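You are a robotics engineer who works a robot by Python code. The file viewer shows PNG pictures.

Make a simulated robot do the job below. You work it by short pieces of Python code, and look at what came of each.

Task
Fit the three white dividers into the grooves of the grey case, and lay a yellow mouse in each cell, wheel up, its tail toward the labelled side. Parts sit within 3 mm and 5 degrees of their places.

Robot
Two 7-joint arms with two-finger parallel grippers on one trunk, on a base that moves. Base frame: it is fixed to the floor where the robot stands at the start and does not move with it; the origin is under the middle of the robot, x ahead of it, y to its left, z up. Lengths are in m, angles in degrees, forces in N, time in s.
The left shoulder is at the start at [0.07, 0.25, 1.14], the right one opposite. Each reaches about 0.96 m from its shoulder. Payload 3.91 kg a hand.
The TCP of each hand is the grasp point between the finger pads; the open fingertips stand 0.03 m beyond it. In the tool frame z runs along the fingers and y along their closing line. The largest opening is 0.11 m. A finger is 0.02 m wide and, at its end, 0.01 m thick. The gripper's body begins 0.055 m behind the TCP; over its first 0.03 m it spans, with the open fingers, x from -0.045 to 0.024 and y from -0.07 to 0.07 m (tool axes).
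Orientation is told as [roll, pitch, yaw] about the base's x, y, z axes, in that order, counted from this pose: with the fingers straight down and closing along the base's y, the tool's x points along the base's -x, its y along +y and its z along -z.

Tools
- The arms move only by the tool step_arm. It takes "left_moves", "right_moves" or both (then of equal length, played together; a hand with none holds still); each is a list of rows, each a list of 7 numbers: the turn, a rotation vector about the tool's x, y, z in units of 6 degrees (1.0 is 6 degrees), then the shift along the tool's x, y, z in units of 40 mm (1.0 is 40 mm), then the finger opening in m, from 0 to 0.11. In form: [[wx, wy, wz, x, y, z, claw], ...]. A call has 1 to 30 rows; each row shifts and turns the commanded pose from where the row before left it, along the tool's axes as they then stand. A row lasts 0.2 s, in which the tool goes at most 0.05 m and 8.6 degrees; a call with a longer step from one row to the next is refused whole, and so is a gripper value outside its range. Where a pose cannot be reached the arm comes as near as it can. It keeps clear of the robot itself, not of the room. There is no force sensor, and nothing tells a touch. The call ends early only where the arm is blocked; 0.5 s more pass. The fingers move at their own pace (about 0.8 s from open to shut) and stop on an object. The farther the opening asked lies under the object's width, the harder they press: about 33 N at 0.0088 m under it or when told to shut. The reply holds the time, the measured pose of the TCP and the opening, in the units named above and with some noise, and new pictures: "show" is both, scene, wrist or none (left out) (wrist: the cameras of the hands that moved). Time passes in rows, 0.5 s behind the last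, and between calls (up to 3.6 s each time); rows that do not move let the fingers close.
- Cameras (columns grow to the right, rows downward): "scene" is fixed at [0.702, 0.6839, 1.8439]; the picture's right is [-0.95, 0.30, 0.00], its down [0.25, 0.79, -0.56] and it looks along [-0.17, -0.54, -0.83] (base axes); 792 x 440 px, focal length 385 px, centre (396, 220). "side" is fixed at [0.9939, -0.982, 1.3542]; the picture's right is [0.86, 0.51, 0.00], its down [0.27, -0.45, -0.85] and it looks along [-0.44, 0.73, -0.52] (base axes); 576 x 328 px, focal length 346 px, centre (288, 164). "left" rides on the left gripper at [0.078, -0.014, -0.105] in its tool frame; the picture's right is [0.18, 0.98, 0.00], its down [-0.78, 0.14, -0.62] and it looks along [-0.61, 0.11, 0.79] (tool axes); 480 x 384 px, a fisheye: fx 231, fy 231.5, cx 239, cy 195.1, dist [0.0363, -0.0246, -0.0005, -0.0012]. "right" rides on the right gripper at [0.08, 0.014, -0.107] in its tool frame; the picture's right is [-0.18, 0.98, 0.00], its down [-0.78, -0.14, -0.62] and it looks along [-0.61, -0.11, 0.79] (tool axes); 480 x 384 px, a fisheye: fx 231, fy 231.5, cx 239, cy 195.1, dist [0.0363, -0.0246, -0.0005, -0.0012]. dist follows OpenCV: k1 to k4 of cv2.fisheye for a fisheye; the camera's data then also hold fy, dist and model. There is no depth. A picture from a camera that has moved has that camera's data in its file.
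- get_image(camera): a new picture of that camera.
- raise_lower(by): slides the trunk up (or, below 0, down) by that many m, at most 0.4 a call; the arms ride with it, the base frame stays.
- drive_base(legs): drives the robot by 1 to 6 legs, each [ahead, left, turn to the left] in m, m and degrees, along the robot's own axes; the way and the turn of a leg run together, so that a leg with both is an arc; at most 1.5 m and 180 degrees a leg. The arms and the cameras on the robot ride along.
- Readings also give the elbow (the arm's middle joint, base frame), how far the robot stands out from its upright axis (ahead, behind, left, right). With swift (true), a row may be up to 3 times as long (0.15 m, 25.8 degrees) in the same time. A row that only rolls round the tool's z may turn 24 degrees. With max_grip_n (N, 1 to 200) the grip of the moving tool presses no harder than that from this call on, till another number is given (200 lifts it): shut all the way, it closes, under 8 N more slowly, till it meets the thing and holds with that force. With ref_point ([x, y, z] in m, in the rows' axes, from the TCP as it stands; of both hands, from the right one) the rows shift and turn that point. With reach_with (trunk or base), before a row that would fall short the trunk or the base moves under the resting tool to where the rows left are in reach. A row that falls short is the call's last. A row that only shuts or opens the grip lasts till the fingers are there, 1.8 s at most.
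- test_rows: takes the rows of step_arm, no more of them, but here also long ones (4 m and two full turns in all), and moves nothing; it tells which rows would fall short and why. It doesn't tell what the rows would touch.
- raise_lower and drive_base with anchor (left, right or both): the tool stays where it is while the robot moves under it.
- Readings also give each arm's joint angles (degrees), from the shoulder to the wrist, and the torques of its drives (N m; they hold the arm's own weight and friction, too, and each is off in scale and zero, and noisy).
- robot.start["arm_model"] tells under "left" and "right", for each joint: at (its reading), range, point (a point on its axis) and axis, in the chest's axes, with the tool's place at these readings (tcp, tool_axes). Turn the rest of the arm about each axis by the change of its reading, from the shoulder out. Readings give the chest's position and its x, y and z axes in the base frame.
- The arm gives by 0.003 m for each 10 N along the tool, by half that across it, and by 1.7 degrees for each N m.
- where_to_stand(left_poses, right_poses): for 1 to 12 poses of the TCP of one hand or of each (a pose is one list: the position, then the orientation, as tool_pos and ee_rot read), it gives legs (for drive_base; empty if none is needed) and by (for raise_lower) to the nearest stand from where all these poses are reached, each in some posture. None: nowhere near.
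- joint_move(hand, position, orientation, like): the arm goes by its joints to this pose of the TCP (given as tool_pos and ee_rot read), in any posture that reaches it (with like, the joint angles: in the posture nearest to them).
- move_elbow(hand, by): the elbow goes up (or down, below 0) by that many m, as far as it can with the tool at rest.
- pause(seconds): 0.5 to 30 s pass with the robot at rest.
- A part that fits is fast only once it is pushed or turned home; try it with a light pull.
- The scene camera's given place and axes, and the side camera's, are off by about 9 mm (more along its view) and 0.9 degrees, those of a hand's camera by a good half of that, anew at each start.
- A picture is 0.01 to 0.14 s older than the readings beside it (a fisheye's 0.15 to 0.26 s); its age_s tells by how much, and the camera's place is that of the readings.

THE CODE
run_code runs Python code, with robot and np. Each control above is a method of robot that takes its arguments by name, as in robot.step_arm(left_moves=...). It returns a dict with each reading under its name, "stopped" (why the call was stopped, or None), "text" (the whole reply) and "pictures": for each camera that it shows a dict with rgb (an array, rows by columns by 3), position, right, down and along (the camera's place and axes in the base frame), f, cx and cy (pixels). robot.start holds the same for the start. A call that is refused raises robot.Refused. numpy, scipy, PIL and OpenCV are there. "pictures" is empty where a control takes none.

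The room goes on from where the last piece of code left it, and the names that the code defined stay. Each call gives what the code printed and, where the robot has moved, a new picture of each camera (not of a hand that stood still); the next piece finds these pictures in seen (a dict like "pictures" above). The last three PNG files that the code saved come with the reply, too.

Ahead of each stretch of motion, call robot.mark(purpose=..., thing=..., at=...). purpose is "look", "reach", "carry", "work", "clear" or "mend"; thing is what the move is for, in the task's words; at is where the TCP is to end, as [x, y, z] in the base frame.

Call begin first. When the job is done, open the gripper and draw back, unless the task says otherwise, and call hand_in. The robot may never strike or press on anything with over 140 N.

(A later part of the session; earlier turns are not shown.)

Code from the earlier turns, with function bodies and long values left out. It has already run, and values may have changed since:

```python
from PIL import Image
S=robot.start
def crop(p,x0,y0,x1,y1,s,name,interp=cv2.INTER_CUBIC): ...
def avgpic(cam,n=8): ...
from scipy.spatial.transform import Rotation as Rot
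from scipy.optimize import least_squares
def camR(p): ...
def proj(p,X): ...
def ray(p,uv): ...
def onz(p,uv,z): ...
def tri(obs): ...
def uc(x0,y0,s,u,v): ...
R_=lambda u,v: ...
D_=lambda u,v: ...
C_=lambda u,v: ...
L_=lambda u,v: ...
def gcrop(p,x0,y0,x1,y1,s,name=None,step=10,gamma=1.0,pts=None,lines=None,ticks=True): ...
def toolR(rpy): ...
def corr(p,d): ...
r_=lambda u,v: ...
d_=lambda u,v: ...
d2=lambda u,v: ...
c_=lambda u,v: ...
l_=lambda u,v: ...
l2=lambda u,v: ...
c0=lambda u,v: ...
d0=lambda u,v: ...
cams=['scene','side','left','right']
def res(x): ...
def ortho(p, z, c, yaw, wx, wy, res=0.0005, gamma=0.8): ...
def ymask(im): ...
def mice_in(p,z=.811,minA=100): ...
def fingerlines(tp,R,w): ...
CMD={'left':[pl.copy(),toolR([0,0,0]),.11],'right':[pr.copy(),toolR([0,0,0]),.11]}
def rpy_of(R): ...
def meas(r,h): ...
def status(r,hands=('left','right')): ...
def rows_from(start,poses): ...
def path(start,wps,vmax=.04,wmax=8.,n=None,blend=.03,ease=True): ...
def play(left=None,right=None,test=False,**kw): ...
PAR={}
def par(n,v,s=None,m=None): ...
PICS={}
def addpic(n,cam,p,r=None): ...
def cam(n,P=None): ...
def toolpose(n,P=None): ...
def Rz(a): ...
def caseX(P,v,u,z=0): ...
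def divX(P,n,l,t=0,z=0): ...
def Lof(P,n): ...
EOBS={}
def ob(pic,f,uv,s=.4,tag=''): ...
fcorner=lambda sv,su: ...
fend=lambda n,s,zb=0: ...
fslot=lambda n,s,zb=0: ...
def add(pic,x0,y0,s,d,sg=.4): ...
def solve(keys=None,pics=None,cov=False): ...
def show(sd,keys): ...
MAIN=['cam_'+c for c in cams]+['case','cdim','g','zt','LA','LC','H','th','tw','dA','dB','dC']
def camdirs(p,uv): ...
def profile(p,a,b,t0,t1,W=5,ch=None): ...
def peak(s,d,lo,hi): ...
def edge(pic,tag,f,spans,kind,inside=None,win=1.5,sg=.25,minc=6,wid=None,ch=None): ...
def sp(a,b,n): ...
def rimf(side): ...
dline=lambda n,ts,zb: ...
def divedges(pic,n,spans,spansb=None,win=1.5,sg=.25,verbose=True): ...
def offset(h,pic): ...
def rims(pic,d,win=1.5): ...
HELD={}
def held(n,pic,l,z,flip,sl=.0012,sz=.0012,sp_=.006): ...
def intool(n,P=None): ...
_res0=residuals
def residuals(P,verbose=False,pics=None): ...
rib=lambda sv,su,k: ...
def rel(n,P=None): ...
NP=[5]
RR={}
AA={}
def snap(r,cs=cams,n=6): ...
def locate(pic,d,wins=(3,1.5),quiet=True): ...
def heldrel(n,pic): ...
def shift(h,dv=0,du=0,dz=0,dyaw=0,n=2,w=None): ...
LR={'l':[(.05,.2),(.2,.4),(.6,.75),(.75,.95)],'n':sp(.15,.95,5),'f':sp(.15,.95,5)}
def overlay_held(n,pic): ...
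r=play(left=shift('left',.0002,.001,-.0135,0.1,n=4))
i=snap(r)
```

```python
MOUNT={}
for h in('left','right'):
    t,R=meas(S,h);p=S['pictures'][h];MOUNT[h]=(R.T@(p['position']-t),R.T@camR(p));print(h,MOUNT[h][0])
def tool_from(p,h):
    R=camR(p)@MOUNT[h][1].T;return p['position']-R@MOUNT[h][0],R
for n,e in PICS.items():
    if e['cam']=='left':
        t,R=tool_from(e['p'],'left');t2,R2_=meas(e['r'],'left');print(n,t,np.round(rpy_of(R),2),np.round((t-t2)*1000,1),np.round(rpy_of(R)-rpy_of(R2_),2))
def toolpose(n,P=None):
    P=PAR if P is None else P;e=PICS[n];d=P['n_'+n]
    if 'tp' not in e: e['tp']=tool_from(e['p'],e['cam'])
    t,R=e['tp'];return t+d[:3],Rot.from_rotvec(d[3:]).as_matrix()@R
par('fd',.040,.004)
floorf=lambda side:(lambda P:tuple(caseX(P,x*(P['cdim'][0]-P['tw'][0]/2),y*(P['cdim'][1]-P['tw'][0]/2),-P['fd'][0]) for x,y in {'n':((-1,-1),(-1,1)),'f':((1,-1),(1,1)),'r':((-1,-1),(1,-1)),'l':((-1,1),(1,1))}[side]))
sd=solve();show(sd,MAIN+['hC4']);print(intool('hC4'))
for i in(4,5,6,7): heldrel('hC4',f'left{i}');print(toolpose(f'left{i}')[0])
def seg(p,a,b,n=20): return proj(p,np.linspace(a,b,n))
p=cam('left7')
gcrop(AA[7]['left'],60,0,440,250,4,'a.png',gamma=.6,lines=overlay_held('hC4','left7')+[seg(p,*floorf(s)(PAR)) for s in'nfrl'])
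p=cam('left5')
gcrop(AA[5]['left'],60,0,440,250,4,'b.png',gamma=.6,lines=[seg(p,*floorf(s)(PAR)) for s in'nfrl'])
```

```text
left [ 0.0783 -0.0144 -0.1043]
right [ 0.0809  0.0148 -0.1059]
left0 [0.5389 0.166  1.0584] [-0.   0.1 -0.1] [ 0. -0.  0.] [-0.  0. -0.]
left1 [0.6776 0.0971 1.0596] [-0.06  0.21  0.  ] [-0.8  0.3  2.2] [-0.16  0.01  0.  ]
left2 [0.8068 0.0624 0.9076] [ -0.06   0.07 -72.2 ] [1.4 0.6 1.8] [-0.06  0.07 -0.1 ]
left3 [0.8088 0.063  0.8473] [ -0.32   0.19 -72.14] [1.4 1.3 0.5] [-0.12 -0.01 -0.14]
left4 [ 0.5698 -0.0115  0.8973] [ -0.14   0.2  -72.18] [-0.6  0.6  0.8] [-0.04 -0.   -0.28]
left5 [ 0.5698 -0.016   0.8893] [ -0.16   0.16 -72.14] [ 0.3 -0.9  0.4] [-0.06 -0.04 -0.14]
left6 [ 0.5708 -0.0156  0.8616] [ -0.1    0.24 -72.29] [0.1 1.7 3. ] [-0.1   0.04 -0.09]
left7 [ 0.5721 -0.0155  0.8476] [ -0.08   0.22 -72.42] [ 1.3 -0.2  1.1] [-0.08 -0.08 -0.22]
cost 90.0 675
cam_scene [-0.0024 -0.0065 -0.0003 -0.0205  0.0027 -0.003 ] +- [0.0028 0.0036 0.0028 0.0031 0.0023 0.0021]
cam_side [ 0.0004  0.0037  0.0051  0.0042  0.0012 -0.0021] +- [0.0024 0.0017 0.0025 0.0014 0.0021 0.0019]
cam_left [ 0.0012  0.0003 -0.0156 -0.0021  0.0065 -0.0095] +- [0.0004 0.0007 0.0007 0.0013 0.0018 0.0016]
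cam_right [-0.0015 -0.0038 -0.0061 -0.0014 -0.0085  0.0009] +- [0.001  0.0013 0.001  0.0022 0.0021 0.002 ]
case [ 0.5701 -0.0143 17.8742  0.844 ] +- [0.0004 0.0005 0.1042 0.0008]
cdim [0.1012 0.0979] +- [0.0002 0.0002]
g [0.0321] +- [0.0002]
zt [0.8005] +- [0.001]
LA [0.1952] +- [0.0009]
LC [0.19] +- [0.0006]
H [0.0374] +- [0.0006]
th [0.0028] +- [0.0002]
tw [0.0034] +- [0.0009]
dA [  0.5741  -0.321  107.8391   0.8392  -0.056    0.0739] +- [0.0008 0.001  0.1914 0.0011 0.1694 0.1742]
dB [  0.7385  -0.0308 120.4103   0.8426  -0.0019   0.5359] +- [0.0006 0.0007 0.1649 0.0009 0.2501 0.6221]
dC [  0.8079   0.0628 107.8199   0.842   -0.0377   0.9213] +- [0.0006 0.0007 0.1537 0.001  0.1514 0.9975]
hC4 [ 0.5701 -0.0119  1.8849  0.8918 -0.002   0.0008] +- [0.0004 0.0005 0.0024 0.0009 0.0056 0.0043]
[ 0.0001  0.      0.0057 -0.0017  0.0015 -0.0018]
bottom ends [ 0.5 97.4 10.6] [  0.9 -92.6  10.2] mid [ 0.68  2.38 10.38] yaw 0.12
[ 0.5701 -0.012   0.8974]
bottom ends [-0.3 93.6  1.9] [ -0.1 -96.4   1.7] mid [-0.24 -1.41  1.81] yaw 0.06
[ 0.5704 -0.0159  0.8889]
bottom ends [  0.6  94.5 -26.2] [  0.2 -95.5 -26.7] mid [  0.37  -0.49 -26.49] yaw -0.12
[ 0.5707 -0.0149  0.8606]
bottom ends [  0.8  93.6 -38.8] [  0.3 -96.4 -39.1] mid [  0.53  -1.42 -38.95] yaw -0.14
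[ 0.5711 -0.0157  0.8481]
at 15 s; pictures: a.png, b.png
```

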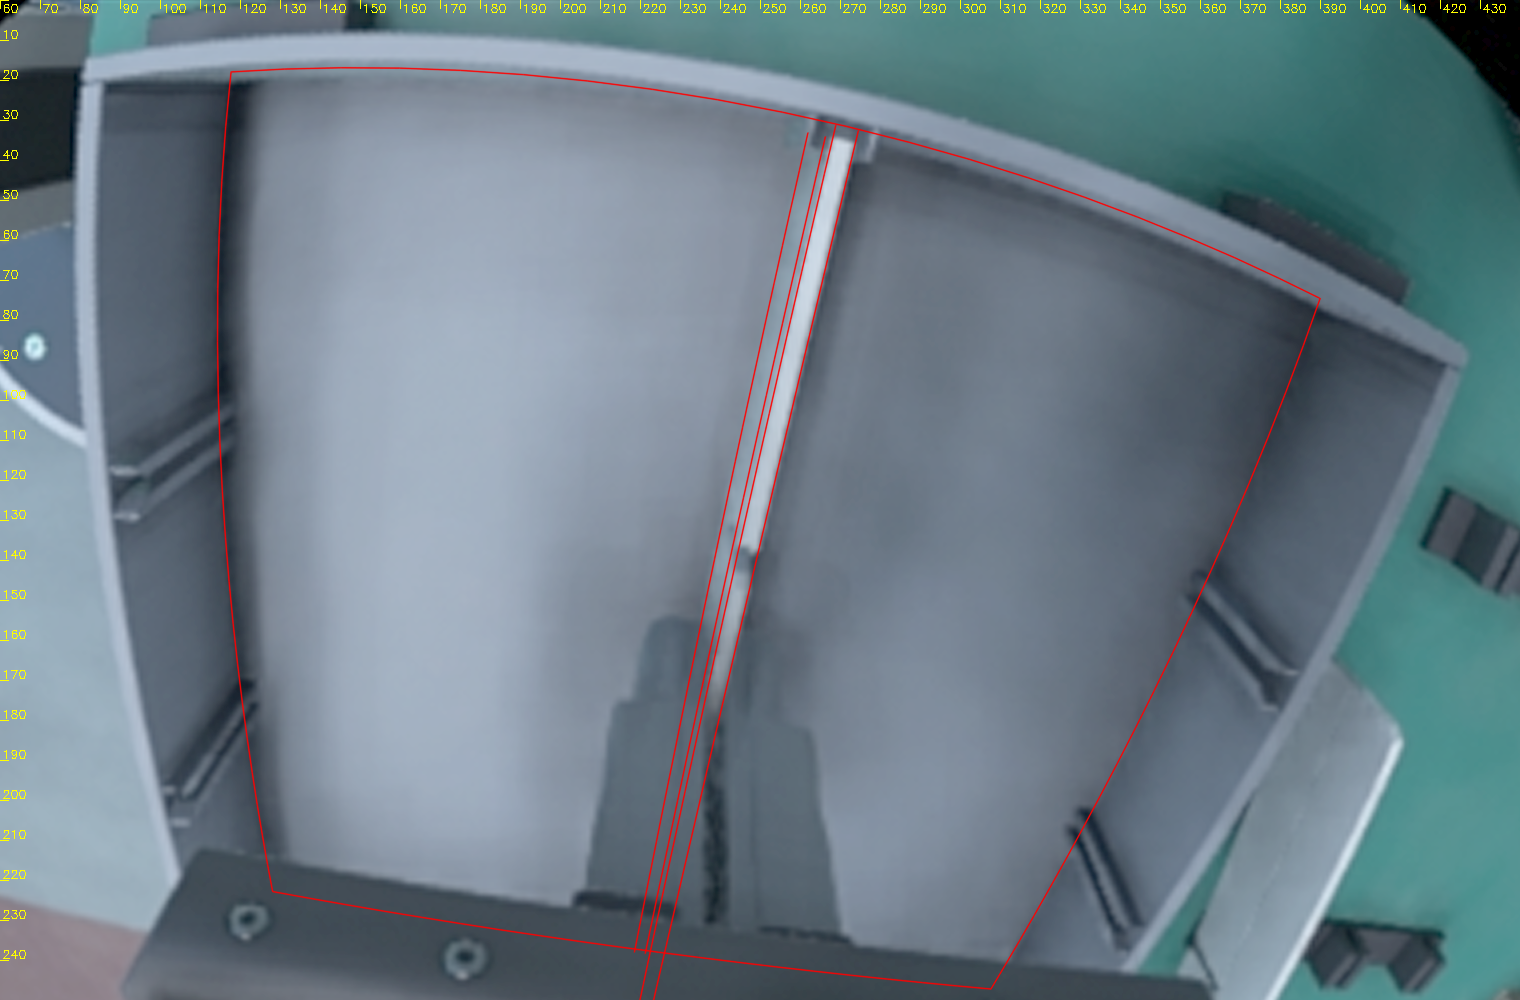

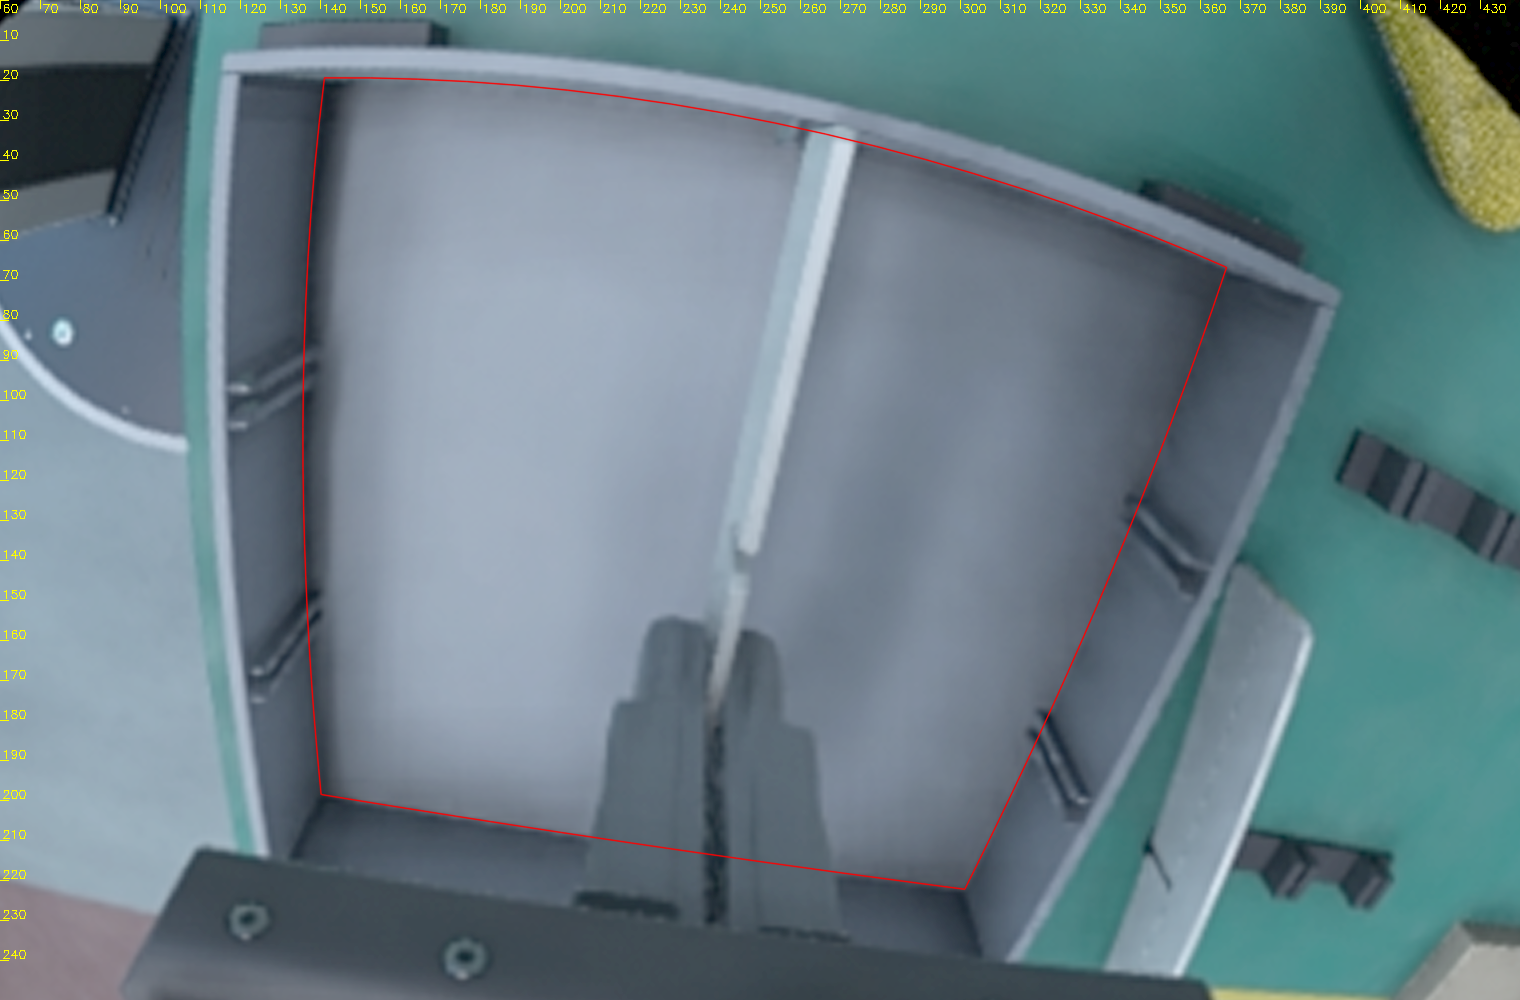

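```python
r=play(left=shift('left',-.0003,.0008,-.004,0.1,n=2));status(r,['left'])
LR2={'n':sp(.15,.85,5),'f':sp(.2,.9,5),'l':[(.1,.25),(.25,.42),(.58,.75),(.75,.9)]}
i=snap(r);locate(f'left{i}',LR2,quiet=False);heldrel('hC4',f'left{i}');print(PICS[f'left{i}']['tp'][0]-CMD['left'][0])
a=gcrop(AA[i]['left'],235,15,305,65,10,gamma=.8);b=gcrop(AA[7]['left'],235,15,305,65,10,gamma=.8)
c=gcrop(AA[i]['left'],210,120,280,190,10,gamma=.8);d=gcrop(AA[7]['left'],210,120,280,190,10,gamma=.8)
Image.fromarray(np.vstack([np.hstack([b,a]),np.hstack([d,c])])).save('a.png')
```

```text
t 15.2 stopped None
left [0.5706, -0.0154, 0.8464] [0.3, 0.3, -72.3] w 0.0015 | cmd [ 0.5723 -0.0144  0.8405] [  0.     0.   -72.29]
   q [72.3, 28.4, -88.2, 119.8, 72.8, -92.2, 18.5] tq [14.77, 1.43, 3.88, 3.59, -0.02, 0.31, 0.24] el [0.552, 0.3565, 1.033]
left8 n [[1.35, 0.97], [1.48, 0.96], [1.63, 0.97], [1.69, 1.0]]
left8 f [[0.76, 1.18], [0.8, 1.17], [0.82, 1.11], [1.15, 1.17], [1.24, 1.2]]
left8 l [[1.63, 1.0], [1.75, 0.97], [1.42, 1.06]]
left8 n [[0.0, 0.96], [0.02, 0.95], [0.04, 0.97], [0.02, 0.99]]
left8 f [[-0.07, 1.2], [-0.07, 1.18], [-0.13, 1.12], [0.13, 1.17], [0.15, 1.21]]
left8 l [[0.09, 1.0], [0.12, 0.97], [-0.16, 1.06]]
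left8 noise [-1.3361  0.4424  0.1836 -0.5237  0.316  -0.2213] n 12
bottom ends [  0.6  94.6 -39.1] [  0.3 -95.4 -39.8] mid [  0.44  -0.38 -39.46] yaw -0.1
[-0.0004 -0.0009  0.0069]
at 15 s; pictures: scene, side, a.png
```

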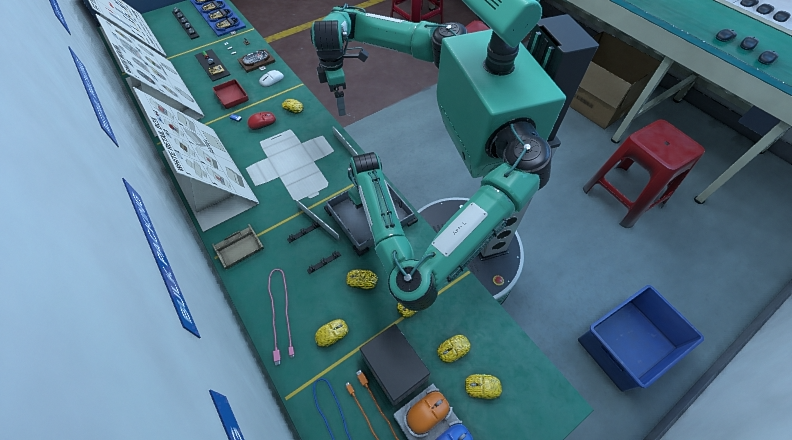

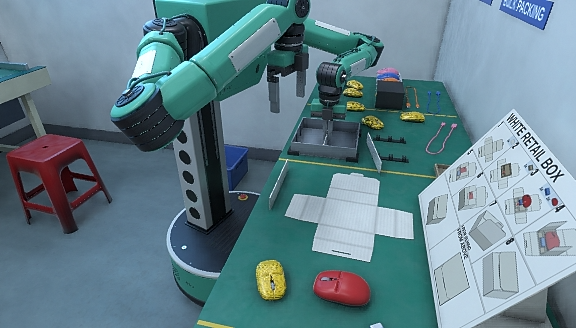

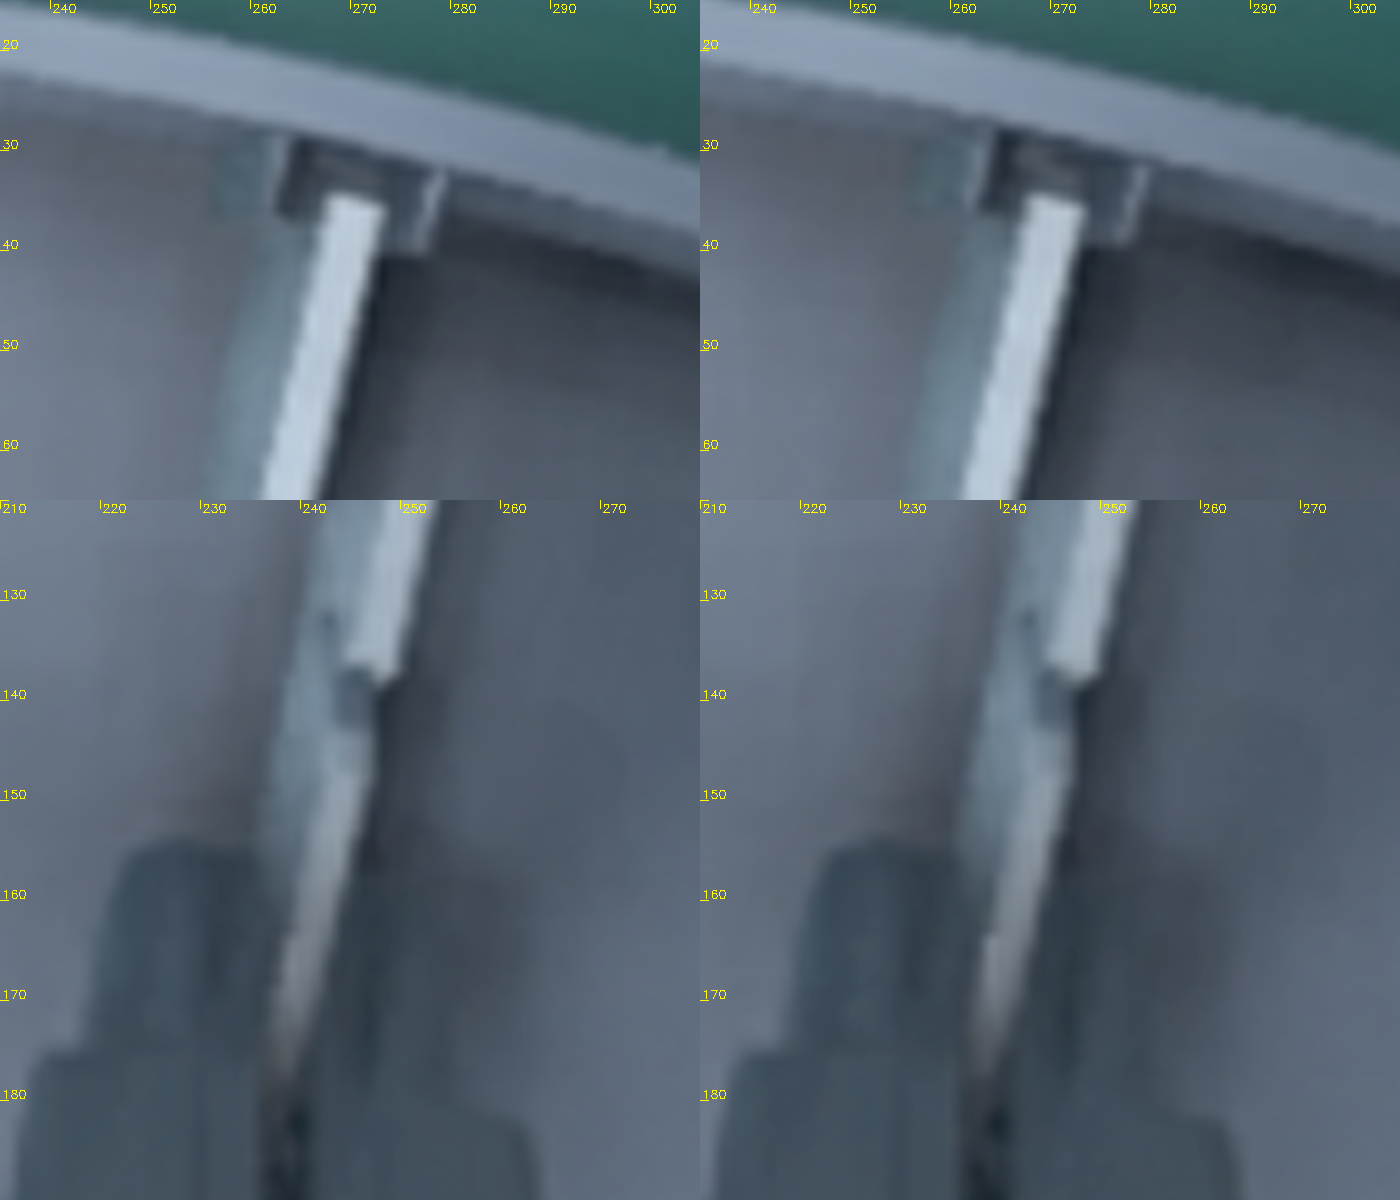

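```python
r=play(left=shift('left',0,0,.0057,0,n=2));status(r,['left'])
i=snap(r);locate(f'left{i}',LR2);heldrel('hC4',f'left{i}');print(PICS[f'left{i}']['tp'][0]-CMD['left'][0])
a=gcrop(AA[i]['left'],235,15,305,65,10,gamma=.8);b=gcrop(AA[8]['left'],235,15,305,65,10,gamma=.8)
c=gcrop(AA[i]['left'],210,120,280,190,10,gamma=.8);d=gcrop(AA[8]['left'],210,120,280,190,10,gamma=.8)
Image.fromarray(np.vstack([np.hstack([b,a]),np.hstack([d,c])])).save('a.png')
```

```text
t 15.9 stopped None
left [0.5704, -0.0152, 0.8482] [0.1, 0.0, -72.3] w 0.0015 | cmd [ 0.5723 -0.0144  0.8462] [  0.     0.   -72.29]
   q [72.4, 28.6, -88.0, 120.1, 73.1, -92.2, 18.6] tq [19.35, 1.23, 7.76, 5.03, 0.08, -0.06, 0.16] el [0.5544, 0.3544, 1.0344]
left9 noise [-0.2868  1.2373 -1.4527  0.4427  0.3526 -0.3583] n 12
bottom ends [  0.3  94.6 -39.3] [ -0.4 -95.4 -39.2] mid [ -0.05  -0.36 -39.21] yaw -0.21
[-0.0019 -0.0017  0.0031]
at 16 s; pictures: scene, side, a.png
```

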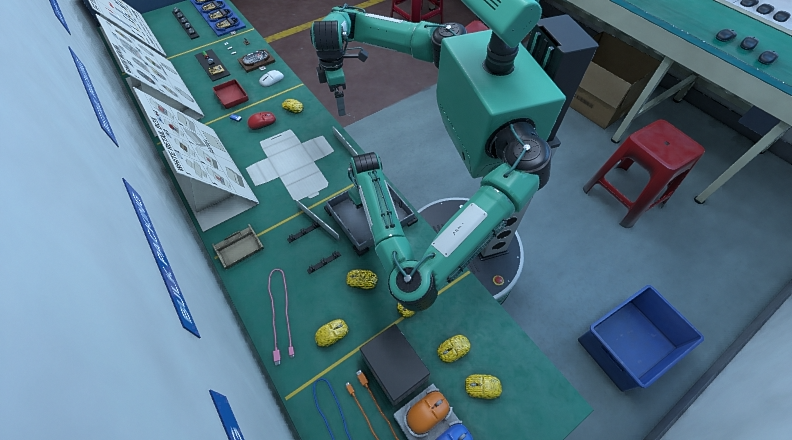

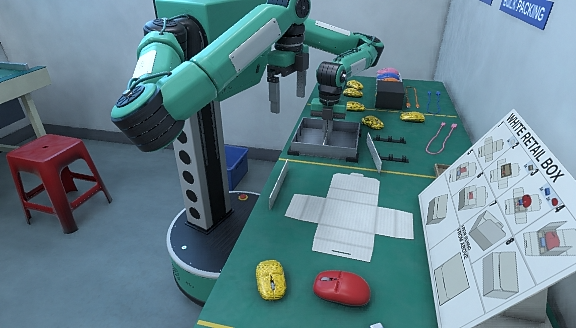

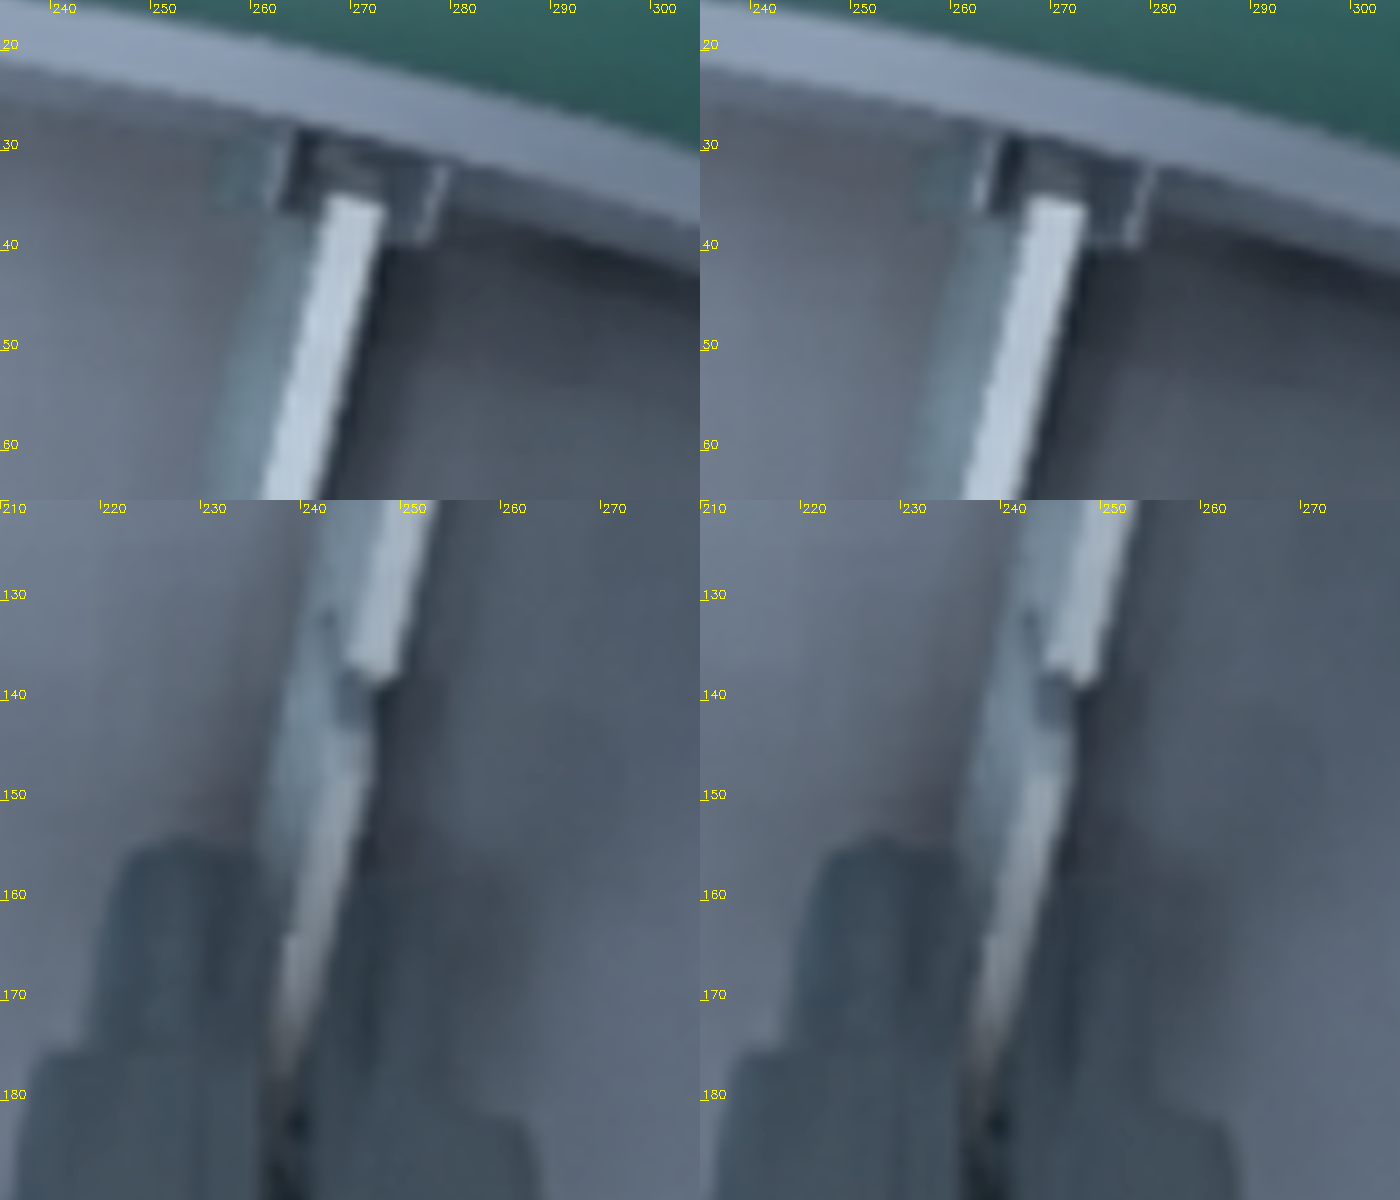

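```python
r=play(left=shift('left',0,0,.0025,0,n=1));status(r,['left'])
i=snap(r);locate(f'left{i}',LR2);heldrel('hC4',f'left{i}');print(PICS[f'left{i}']['tp'][0]-CMD['left'][0])
a=gcrop(AA[i]['left'],235,15,305,65,10,gamma=.8);b=gcrop(AA[8]['left'],235,15,305,65,10,gamma=.8)
c=gcrop(AA[i]['left'],70,80,140,150,10,gamma=.8);d=gcrop(AA[8]['left'],70,80,140,150,10,gamma=.8)
Image.fromarray(np.vstack([np.hstack([b,a]),np.hstack([d,c])])).save('a.png')
```

```text
t 16.4 stopped None
left [0.5683, -0.0149, 0.8504] [0.1, 0.0, -72.5] w 0.0015 | cmd [ 0.5723 -0.0144  0.8487] [  0.     0.   -72.29]
   q [72.5, 28.7, -87.8, 120.2, 73.3, -92.3, 18.4] tq [19.48, 0.99, 8.09, 4.57, -0.05, -0.1, 0.22] el [0.5525, 0.3552, 1.0324]
left10 noise [-1.0092 -0.4408 -1.5068 -0.5611  0.5448  0.4879] n 12
bottom ends [  0.   95.  -37.1] [ -0.5 -95.  -36.9] mid [ -0.24  -0.04 -37.02] yaw -0.18
[-0.0014  0.0003  0.0029]
at 16 s; pictures: scene, side, a.png
```

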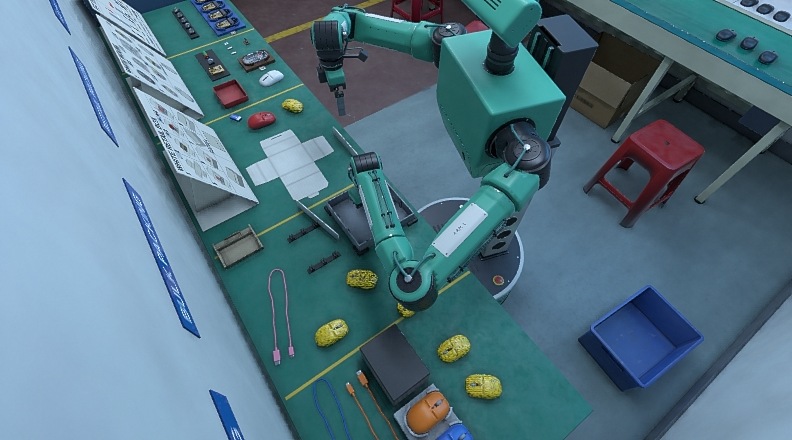

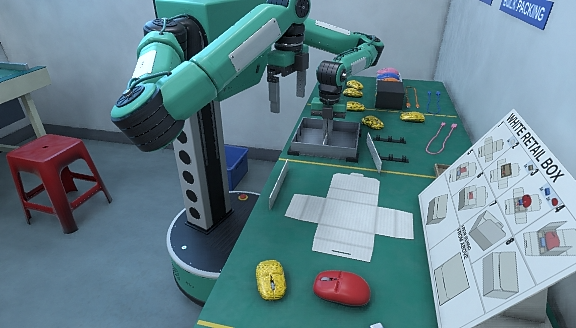

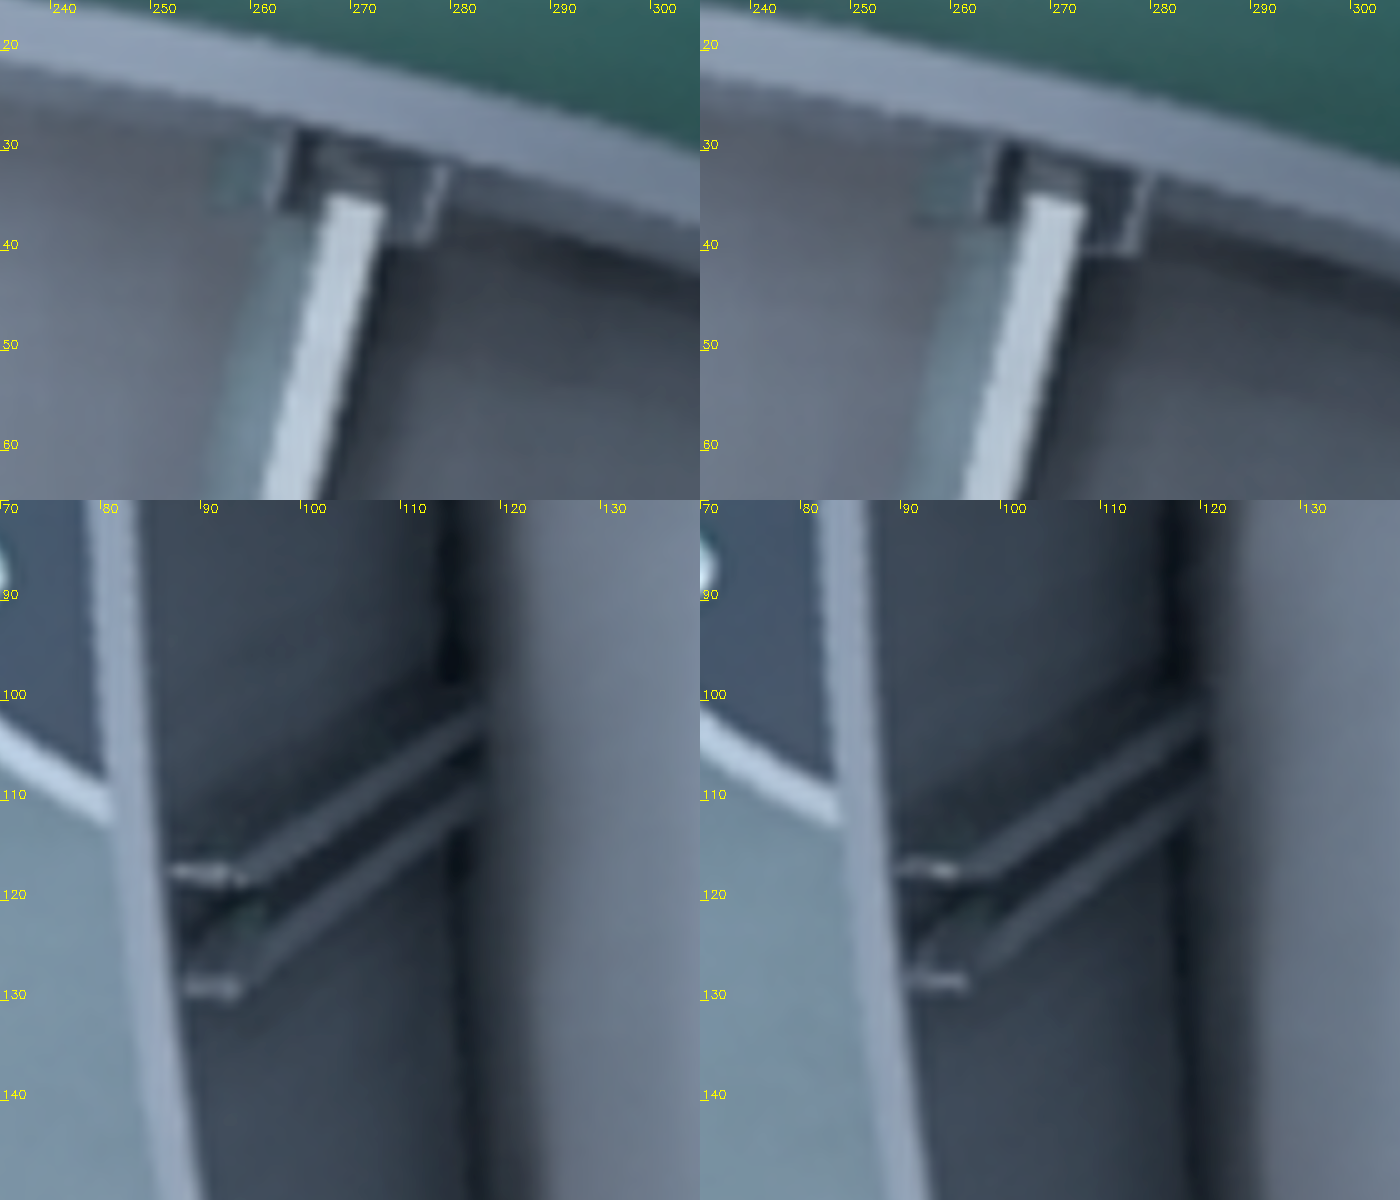

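```python
r=play(left=shift('left',0,0,-.0125,0,n=3));status(r,['left'])
i=snap(r);locate(f'left{i}',LR2);heldrel('hC4',f'left{i}')
r=play(left=shift('left',0,0,.0118,0,n=3));status(r,['left'])
i=snap(r);locate(f'left{i}',LR2);heldrel('hC4',f'left{i}')
a=gcrop(AA[i]['left'],235,15,305,65,10,gamma=.8);b=gcrop(AA[i-1]['left'],235,15,305,65,10,gamma=.8)
c=gcrop(AA[i]['left'],210,120,280,190,10,gamma=.8);d=gcrop(AA[i-1]['left'],210,120,280,190,10,gamma=.8)
Image.fromarray(np.vstack([np.hstack([b,a]),np.hstack([d,c])])).save('a.png')
```

```text
t 17.3 stopped None
left [0.5701, -0.0147, 0.8457] [0.3, 0.2, -72.4] w 0.0015 | cmd [ 0.5723 -0.0144  0.8362] [  0.     0.   -72.29]
   q [72.1, 28.5, -88.1, 119.8, 72.7, -92.2, 18.2] tq [11.82, 0.57, 1.06, 1.46, -0.33, 0.44, 0.2] el [0.5497, 0.3557, 1.03]
left11 noise [-0.8159  1.2955 -0.2703 -0.4124  0.19    0.6986] n 12
bottom ends [  0.4  95.3 -39.3] [ -0.4 -94.7 -39.7] mid [  0.     0.31 -39.5 ] yaw -0.24
t 18.3 stopped None
left [0.5691, -0.0152, 0.8492] [0.0, 0.1, -72.3] w 0.0015 | cmd [ 0.5723 -0.0144  0.848 ] [  0.     0.   -72.29]
   q [72.3, 28.7, -87.8, 120.3, 73.1, -92.4, 18.6] tq [20.1, 0.23, 7.53, 4.31, -0.01, -0.04, 0.24] el [0.5533, 0.3572, 1.0343]
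left12 noise [ 0.0983 -0.3666 -1.36   -0.1664  0.0913  0.2921] n 13
bottom ends [ -0.2  95.3 -38.6] [ -0.5 -94.7 -38.4] mid [ -0.35   0.31 -38.48] yaw -0.12
at 18 s; pictures: scene, side, a.png
```

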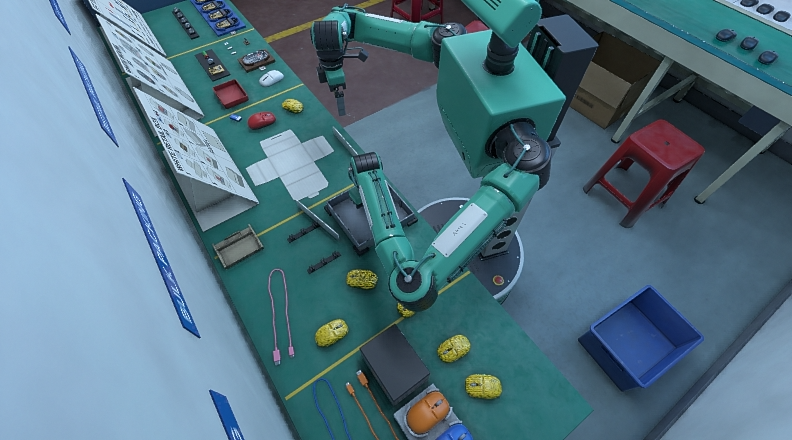

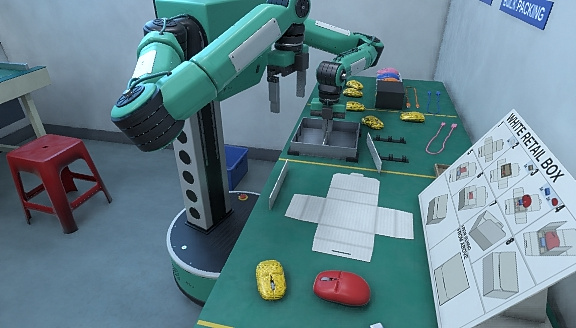

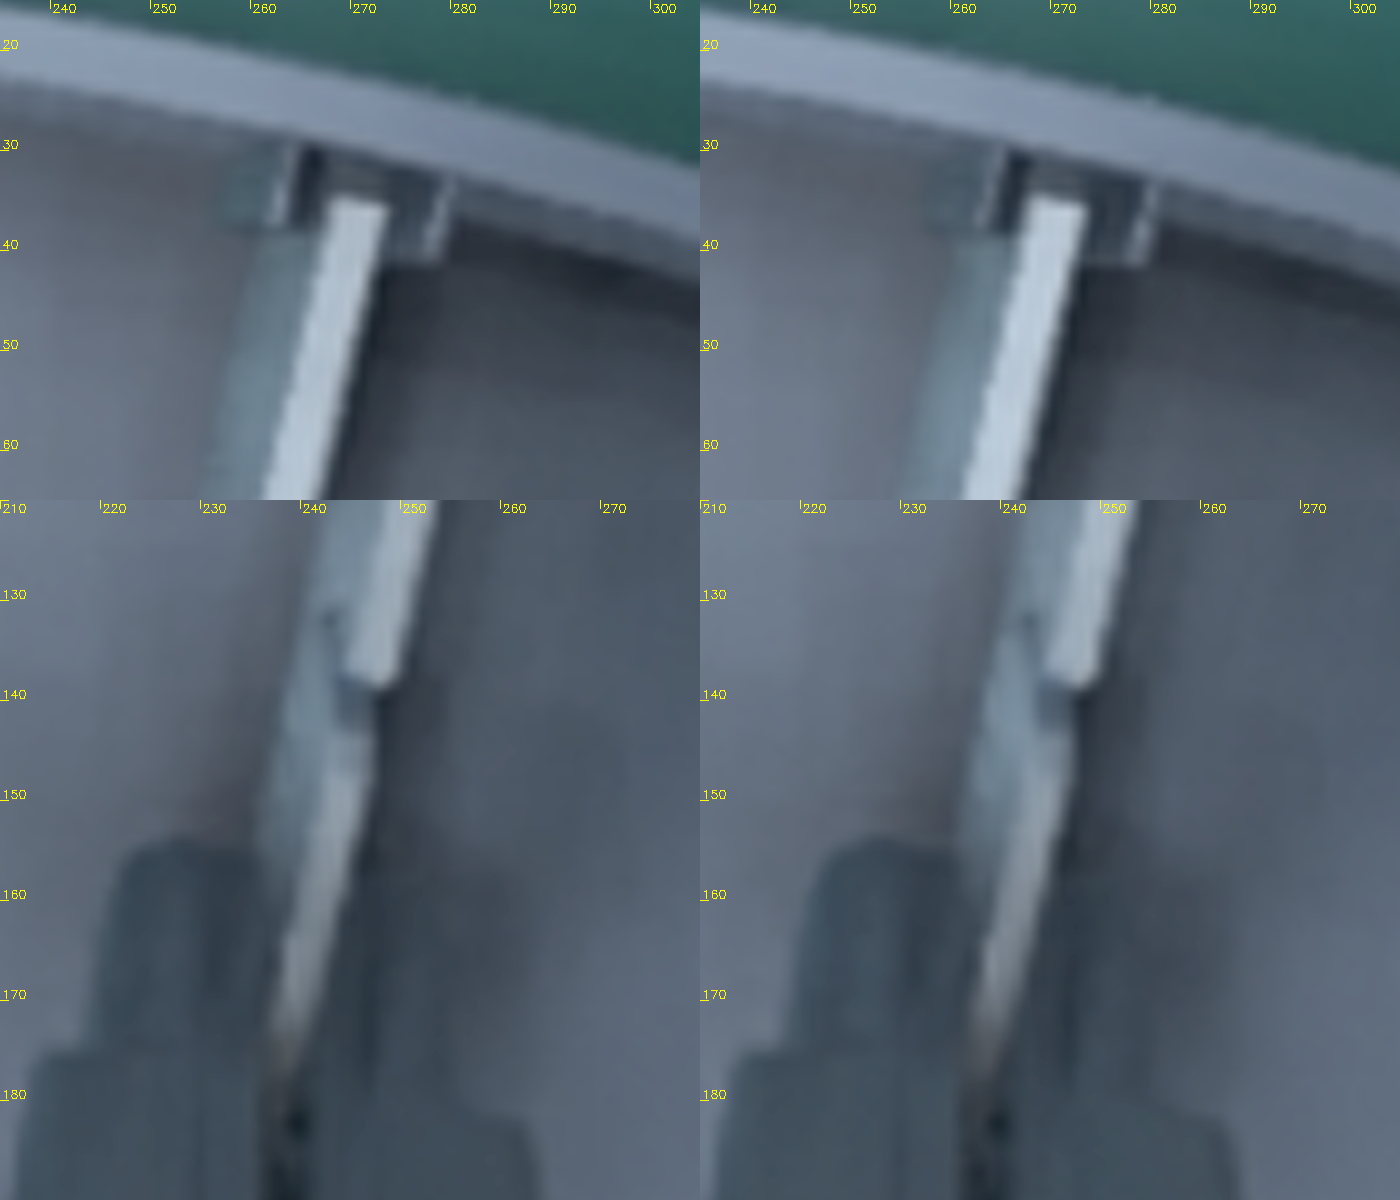

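```python
OFF={'left':CMD['left'][0]-toolpose('left10')[0]};print(OFF)
robot.mark(purpose='clear',thing='white divider with two slots',at=[.57,-.014,.91])
dn=shift('left',0,0,-.005,0,n=1);p0,R0_,_=dn[-1];e0=list(rpy_of(R0_))
r=play(left=dn+[(p0,R0_,.03)])
d=PAR['dB'];gB=divX(PAR,'dB',.019);yawB=np.degrees(d[2])-180;print(gB,yawB)
robot.mark(purpose='reach',thing='white divider beside the rack',at=[float(gB[0]),float(gB[1]),.851])
pre=np.r_[gB[:2],.897]+[.002,.0005,-.001]
pp=path(CMD['left'],[(p0+[0,0,.075],e0,.035),(pre+[0,0,.02],[0,0,yawB],.04),(pre,[0,0,yawB],.04)],vmax=.035,blend=.02)
for q in pp: print(q[0])
r=play(left=pp);status(r,['left'])
i=snap(r);print(i)
p=cam(f'left{i}')
def overlay_div(n,pic):
    p=cam(pic);return [seg(p,*dline(n,ts,zb)(PAR)) for ts in(-1,1) for zb in(0,1)]
gcrop(AA[i]['left'],0,0,400,250,4,'a.png',gamma=.8,lines=overlay_div('dB',f'left{i}')+[seg(p,*rimf(s)(PAR)) for s in 'nflr'])
gcrop(AA[i]['right'],320,10,470,160,7,'b.png',gamma=.8)
```

```text
{'left': array([ 0.0024,  0.0001, -0.002 ])}
[ 0.7289 -0.0144  0.8426] -59.58966569354614
[ 0.5723 -0.0144  0.8538]
[ 0.5723 -0.0144  0.877 ]
[ 0.5736 -0.0144  0.9067]
[ 0.5932 -0.0143  0.9177]
[ 0.6241 -0.0142  0.9173]
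[ 0.655  -0.0141  0.917 ]
[ 0.686  -0.014   0.9166]
[ 0.7164 -0.0139  0.9157]
[ 0.7294 -0.0139  0.9054]
[ 0.7309 -0.0139  0.896 ]
t 21.5 stopped None
left [0.7276, -0.0125, 0.8979] [0.0, -0.1, -59.4] w 0.0396 | cmd [ 0.7309 -0.0139  0.896 ] [  0.     0.   -59.59]
   q [78.6, 24.1, -82.5, 94.4, 79.6, -93.3, 9.9] tq [24.64, 1.02, 8.74, 3.98, -0.12, -0.12, 0.35] el [0.5735, 0.3264, 1.0721]
13
at 22 s; pictures: scene, left, side, a.png, b.png
```

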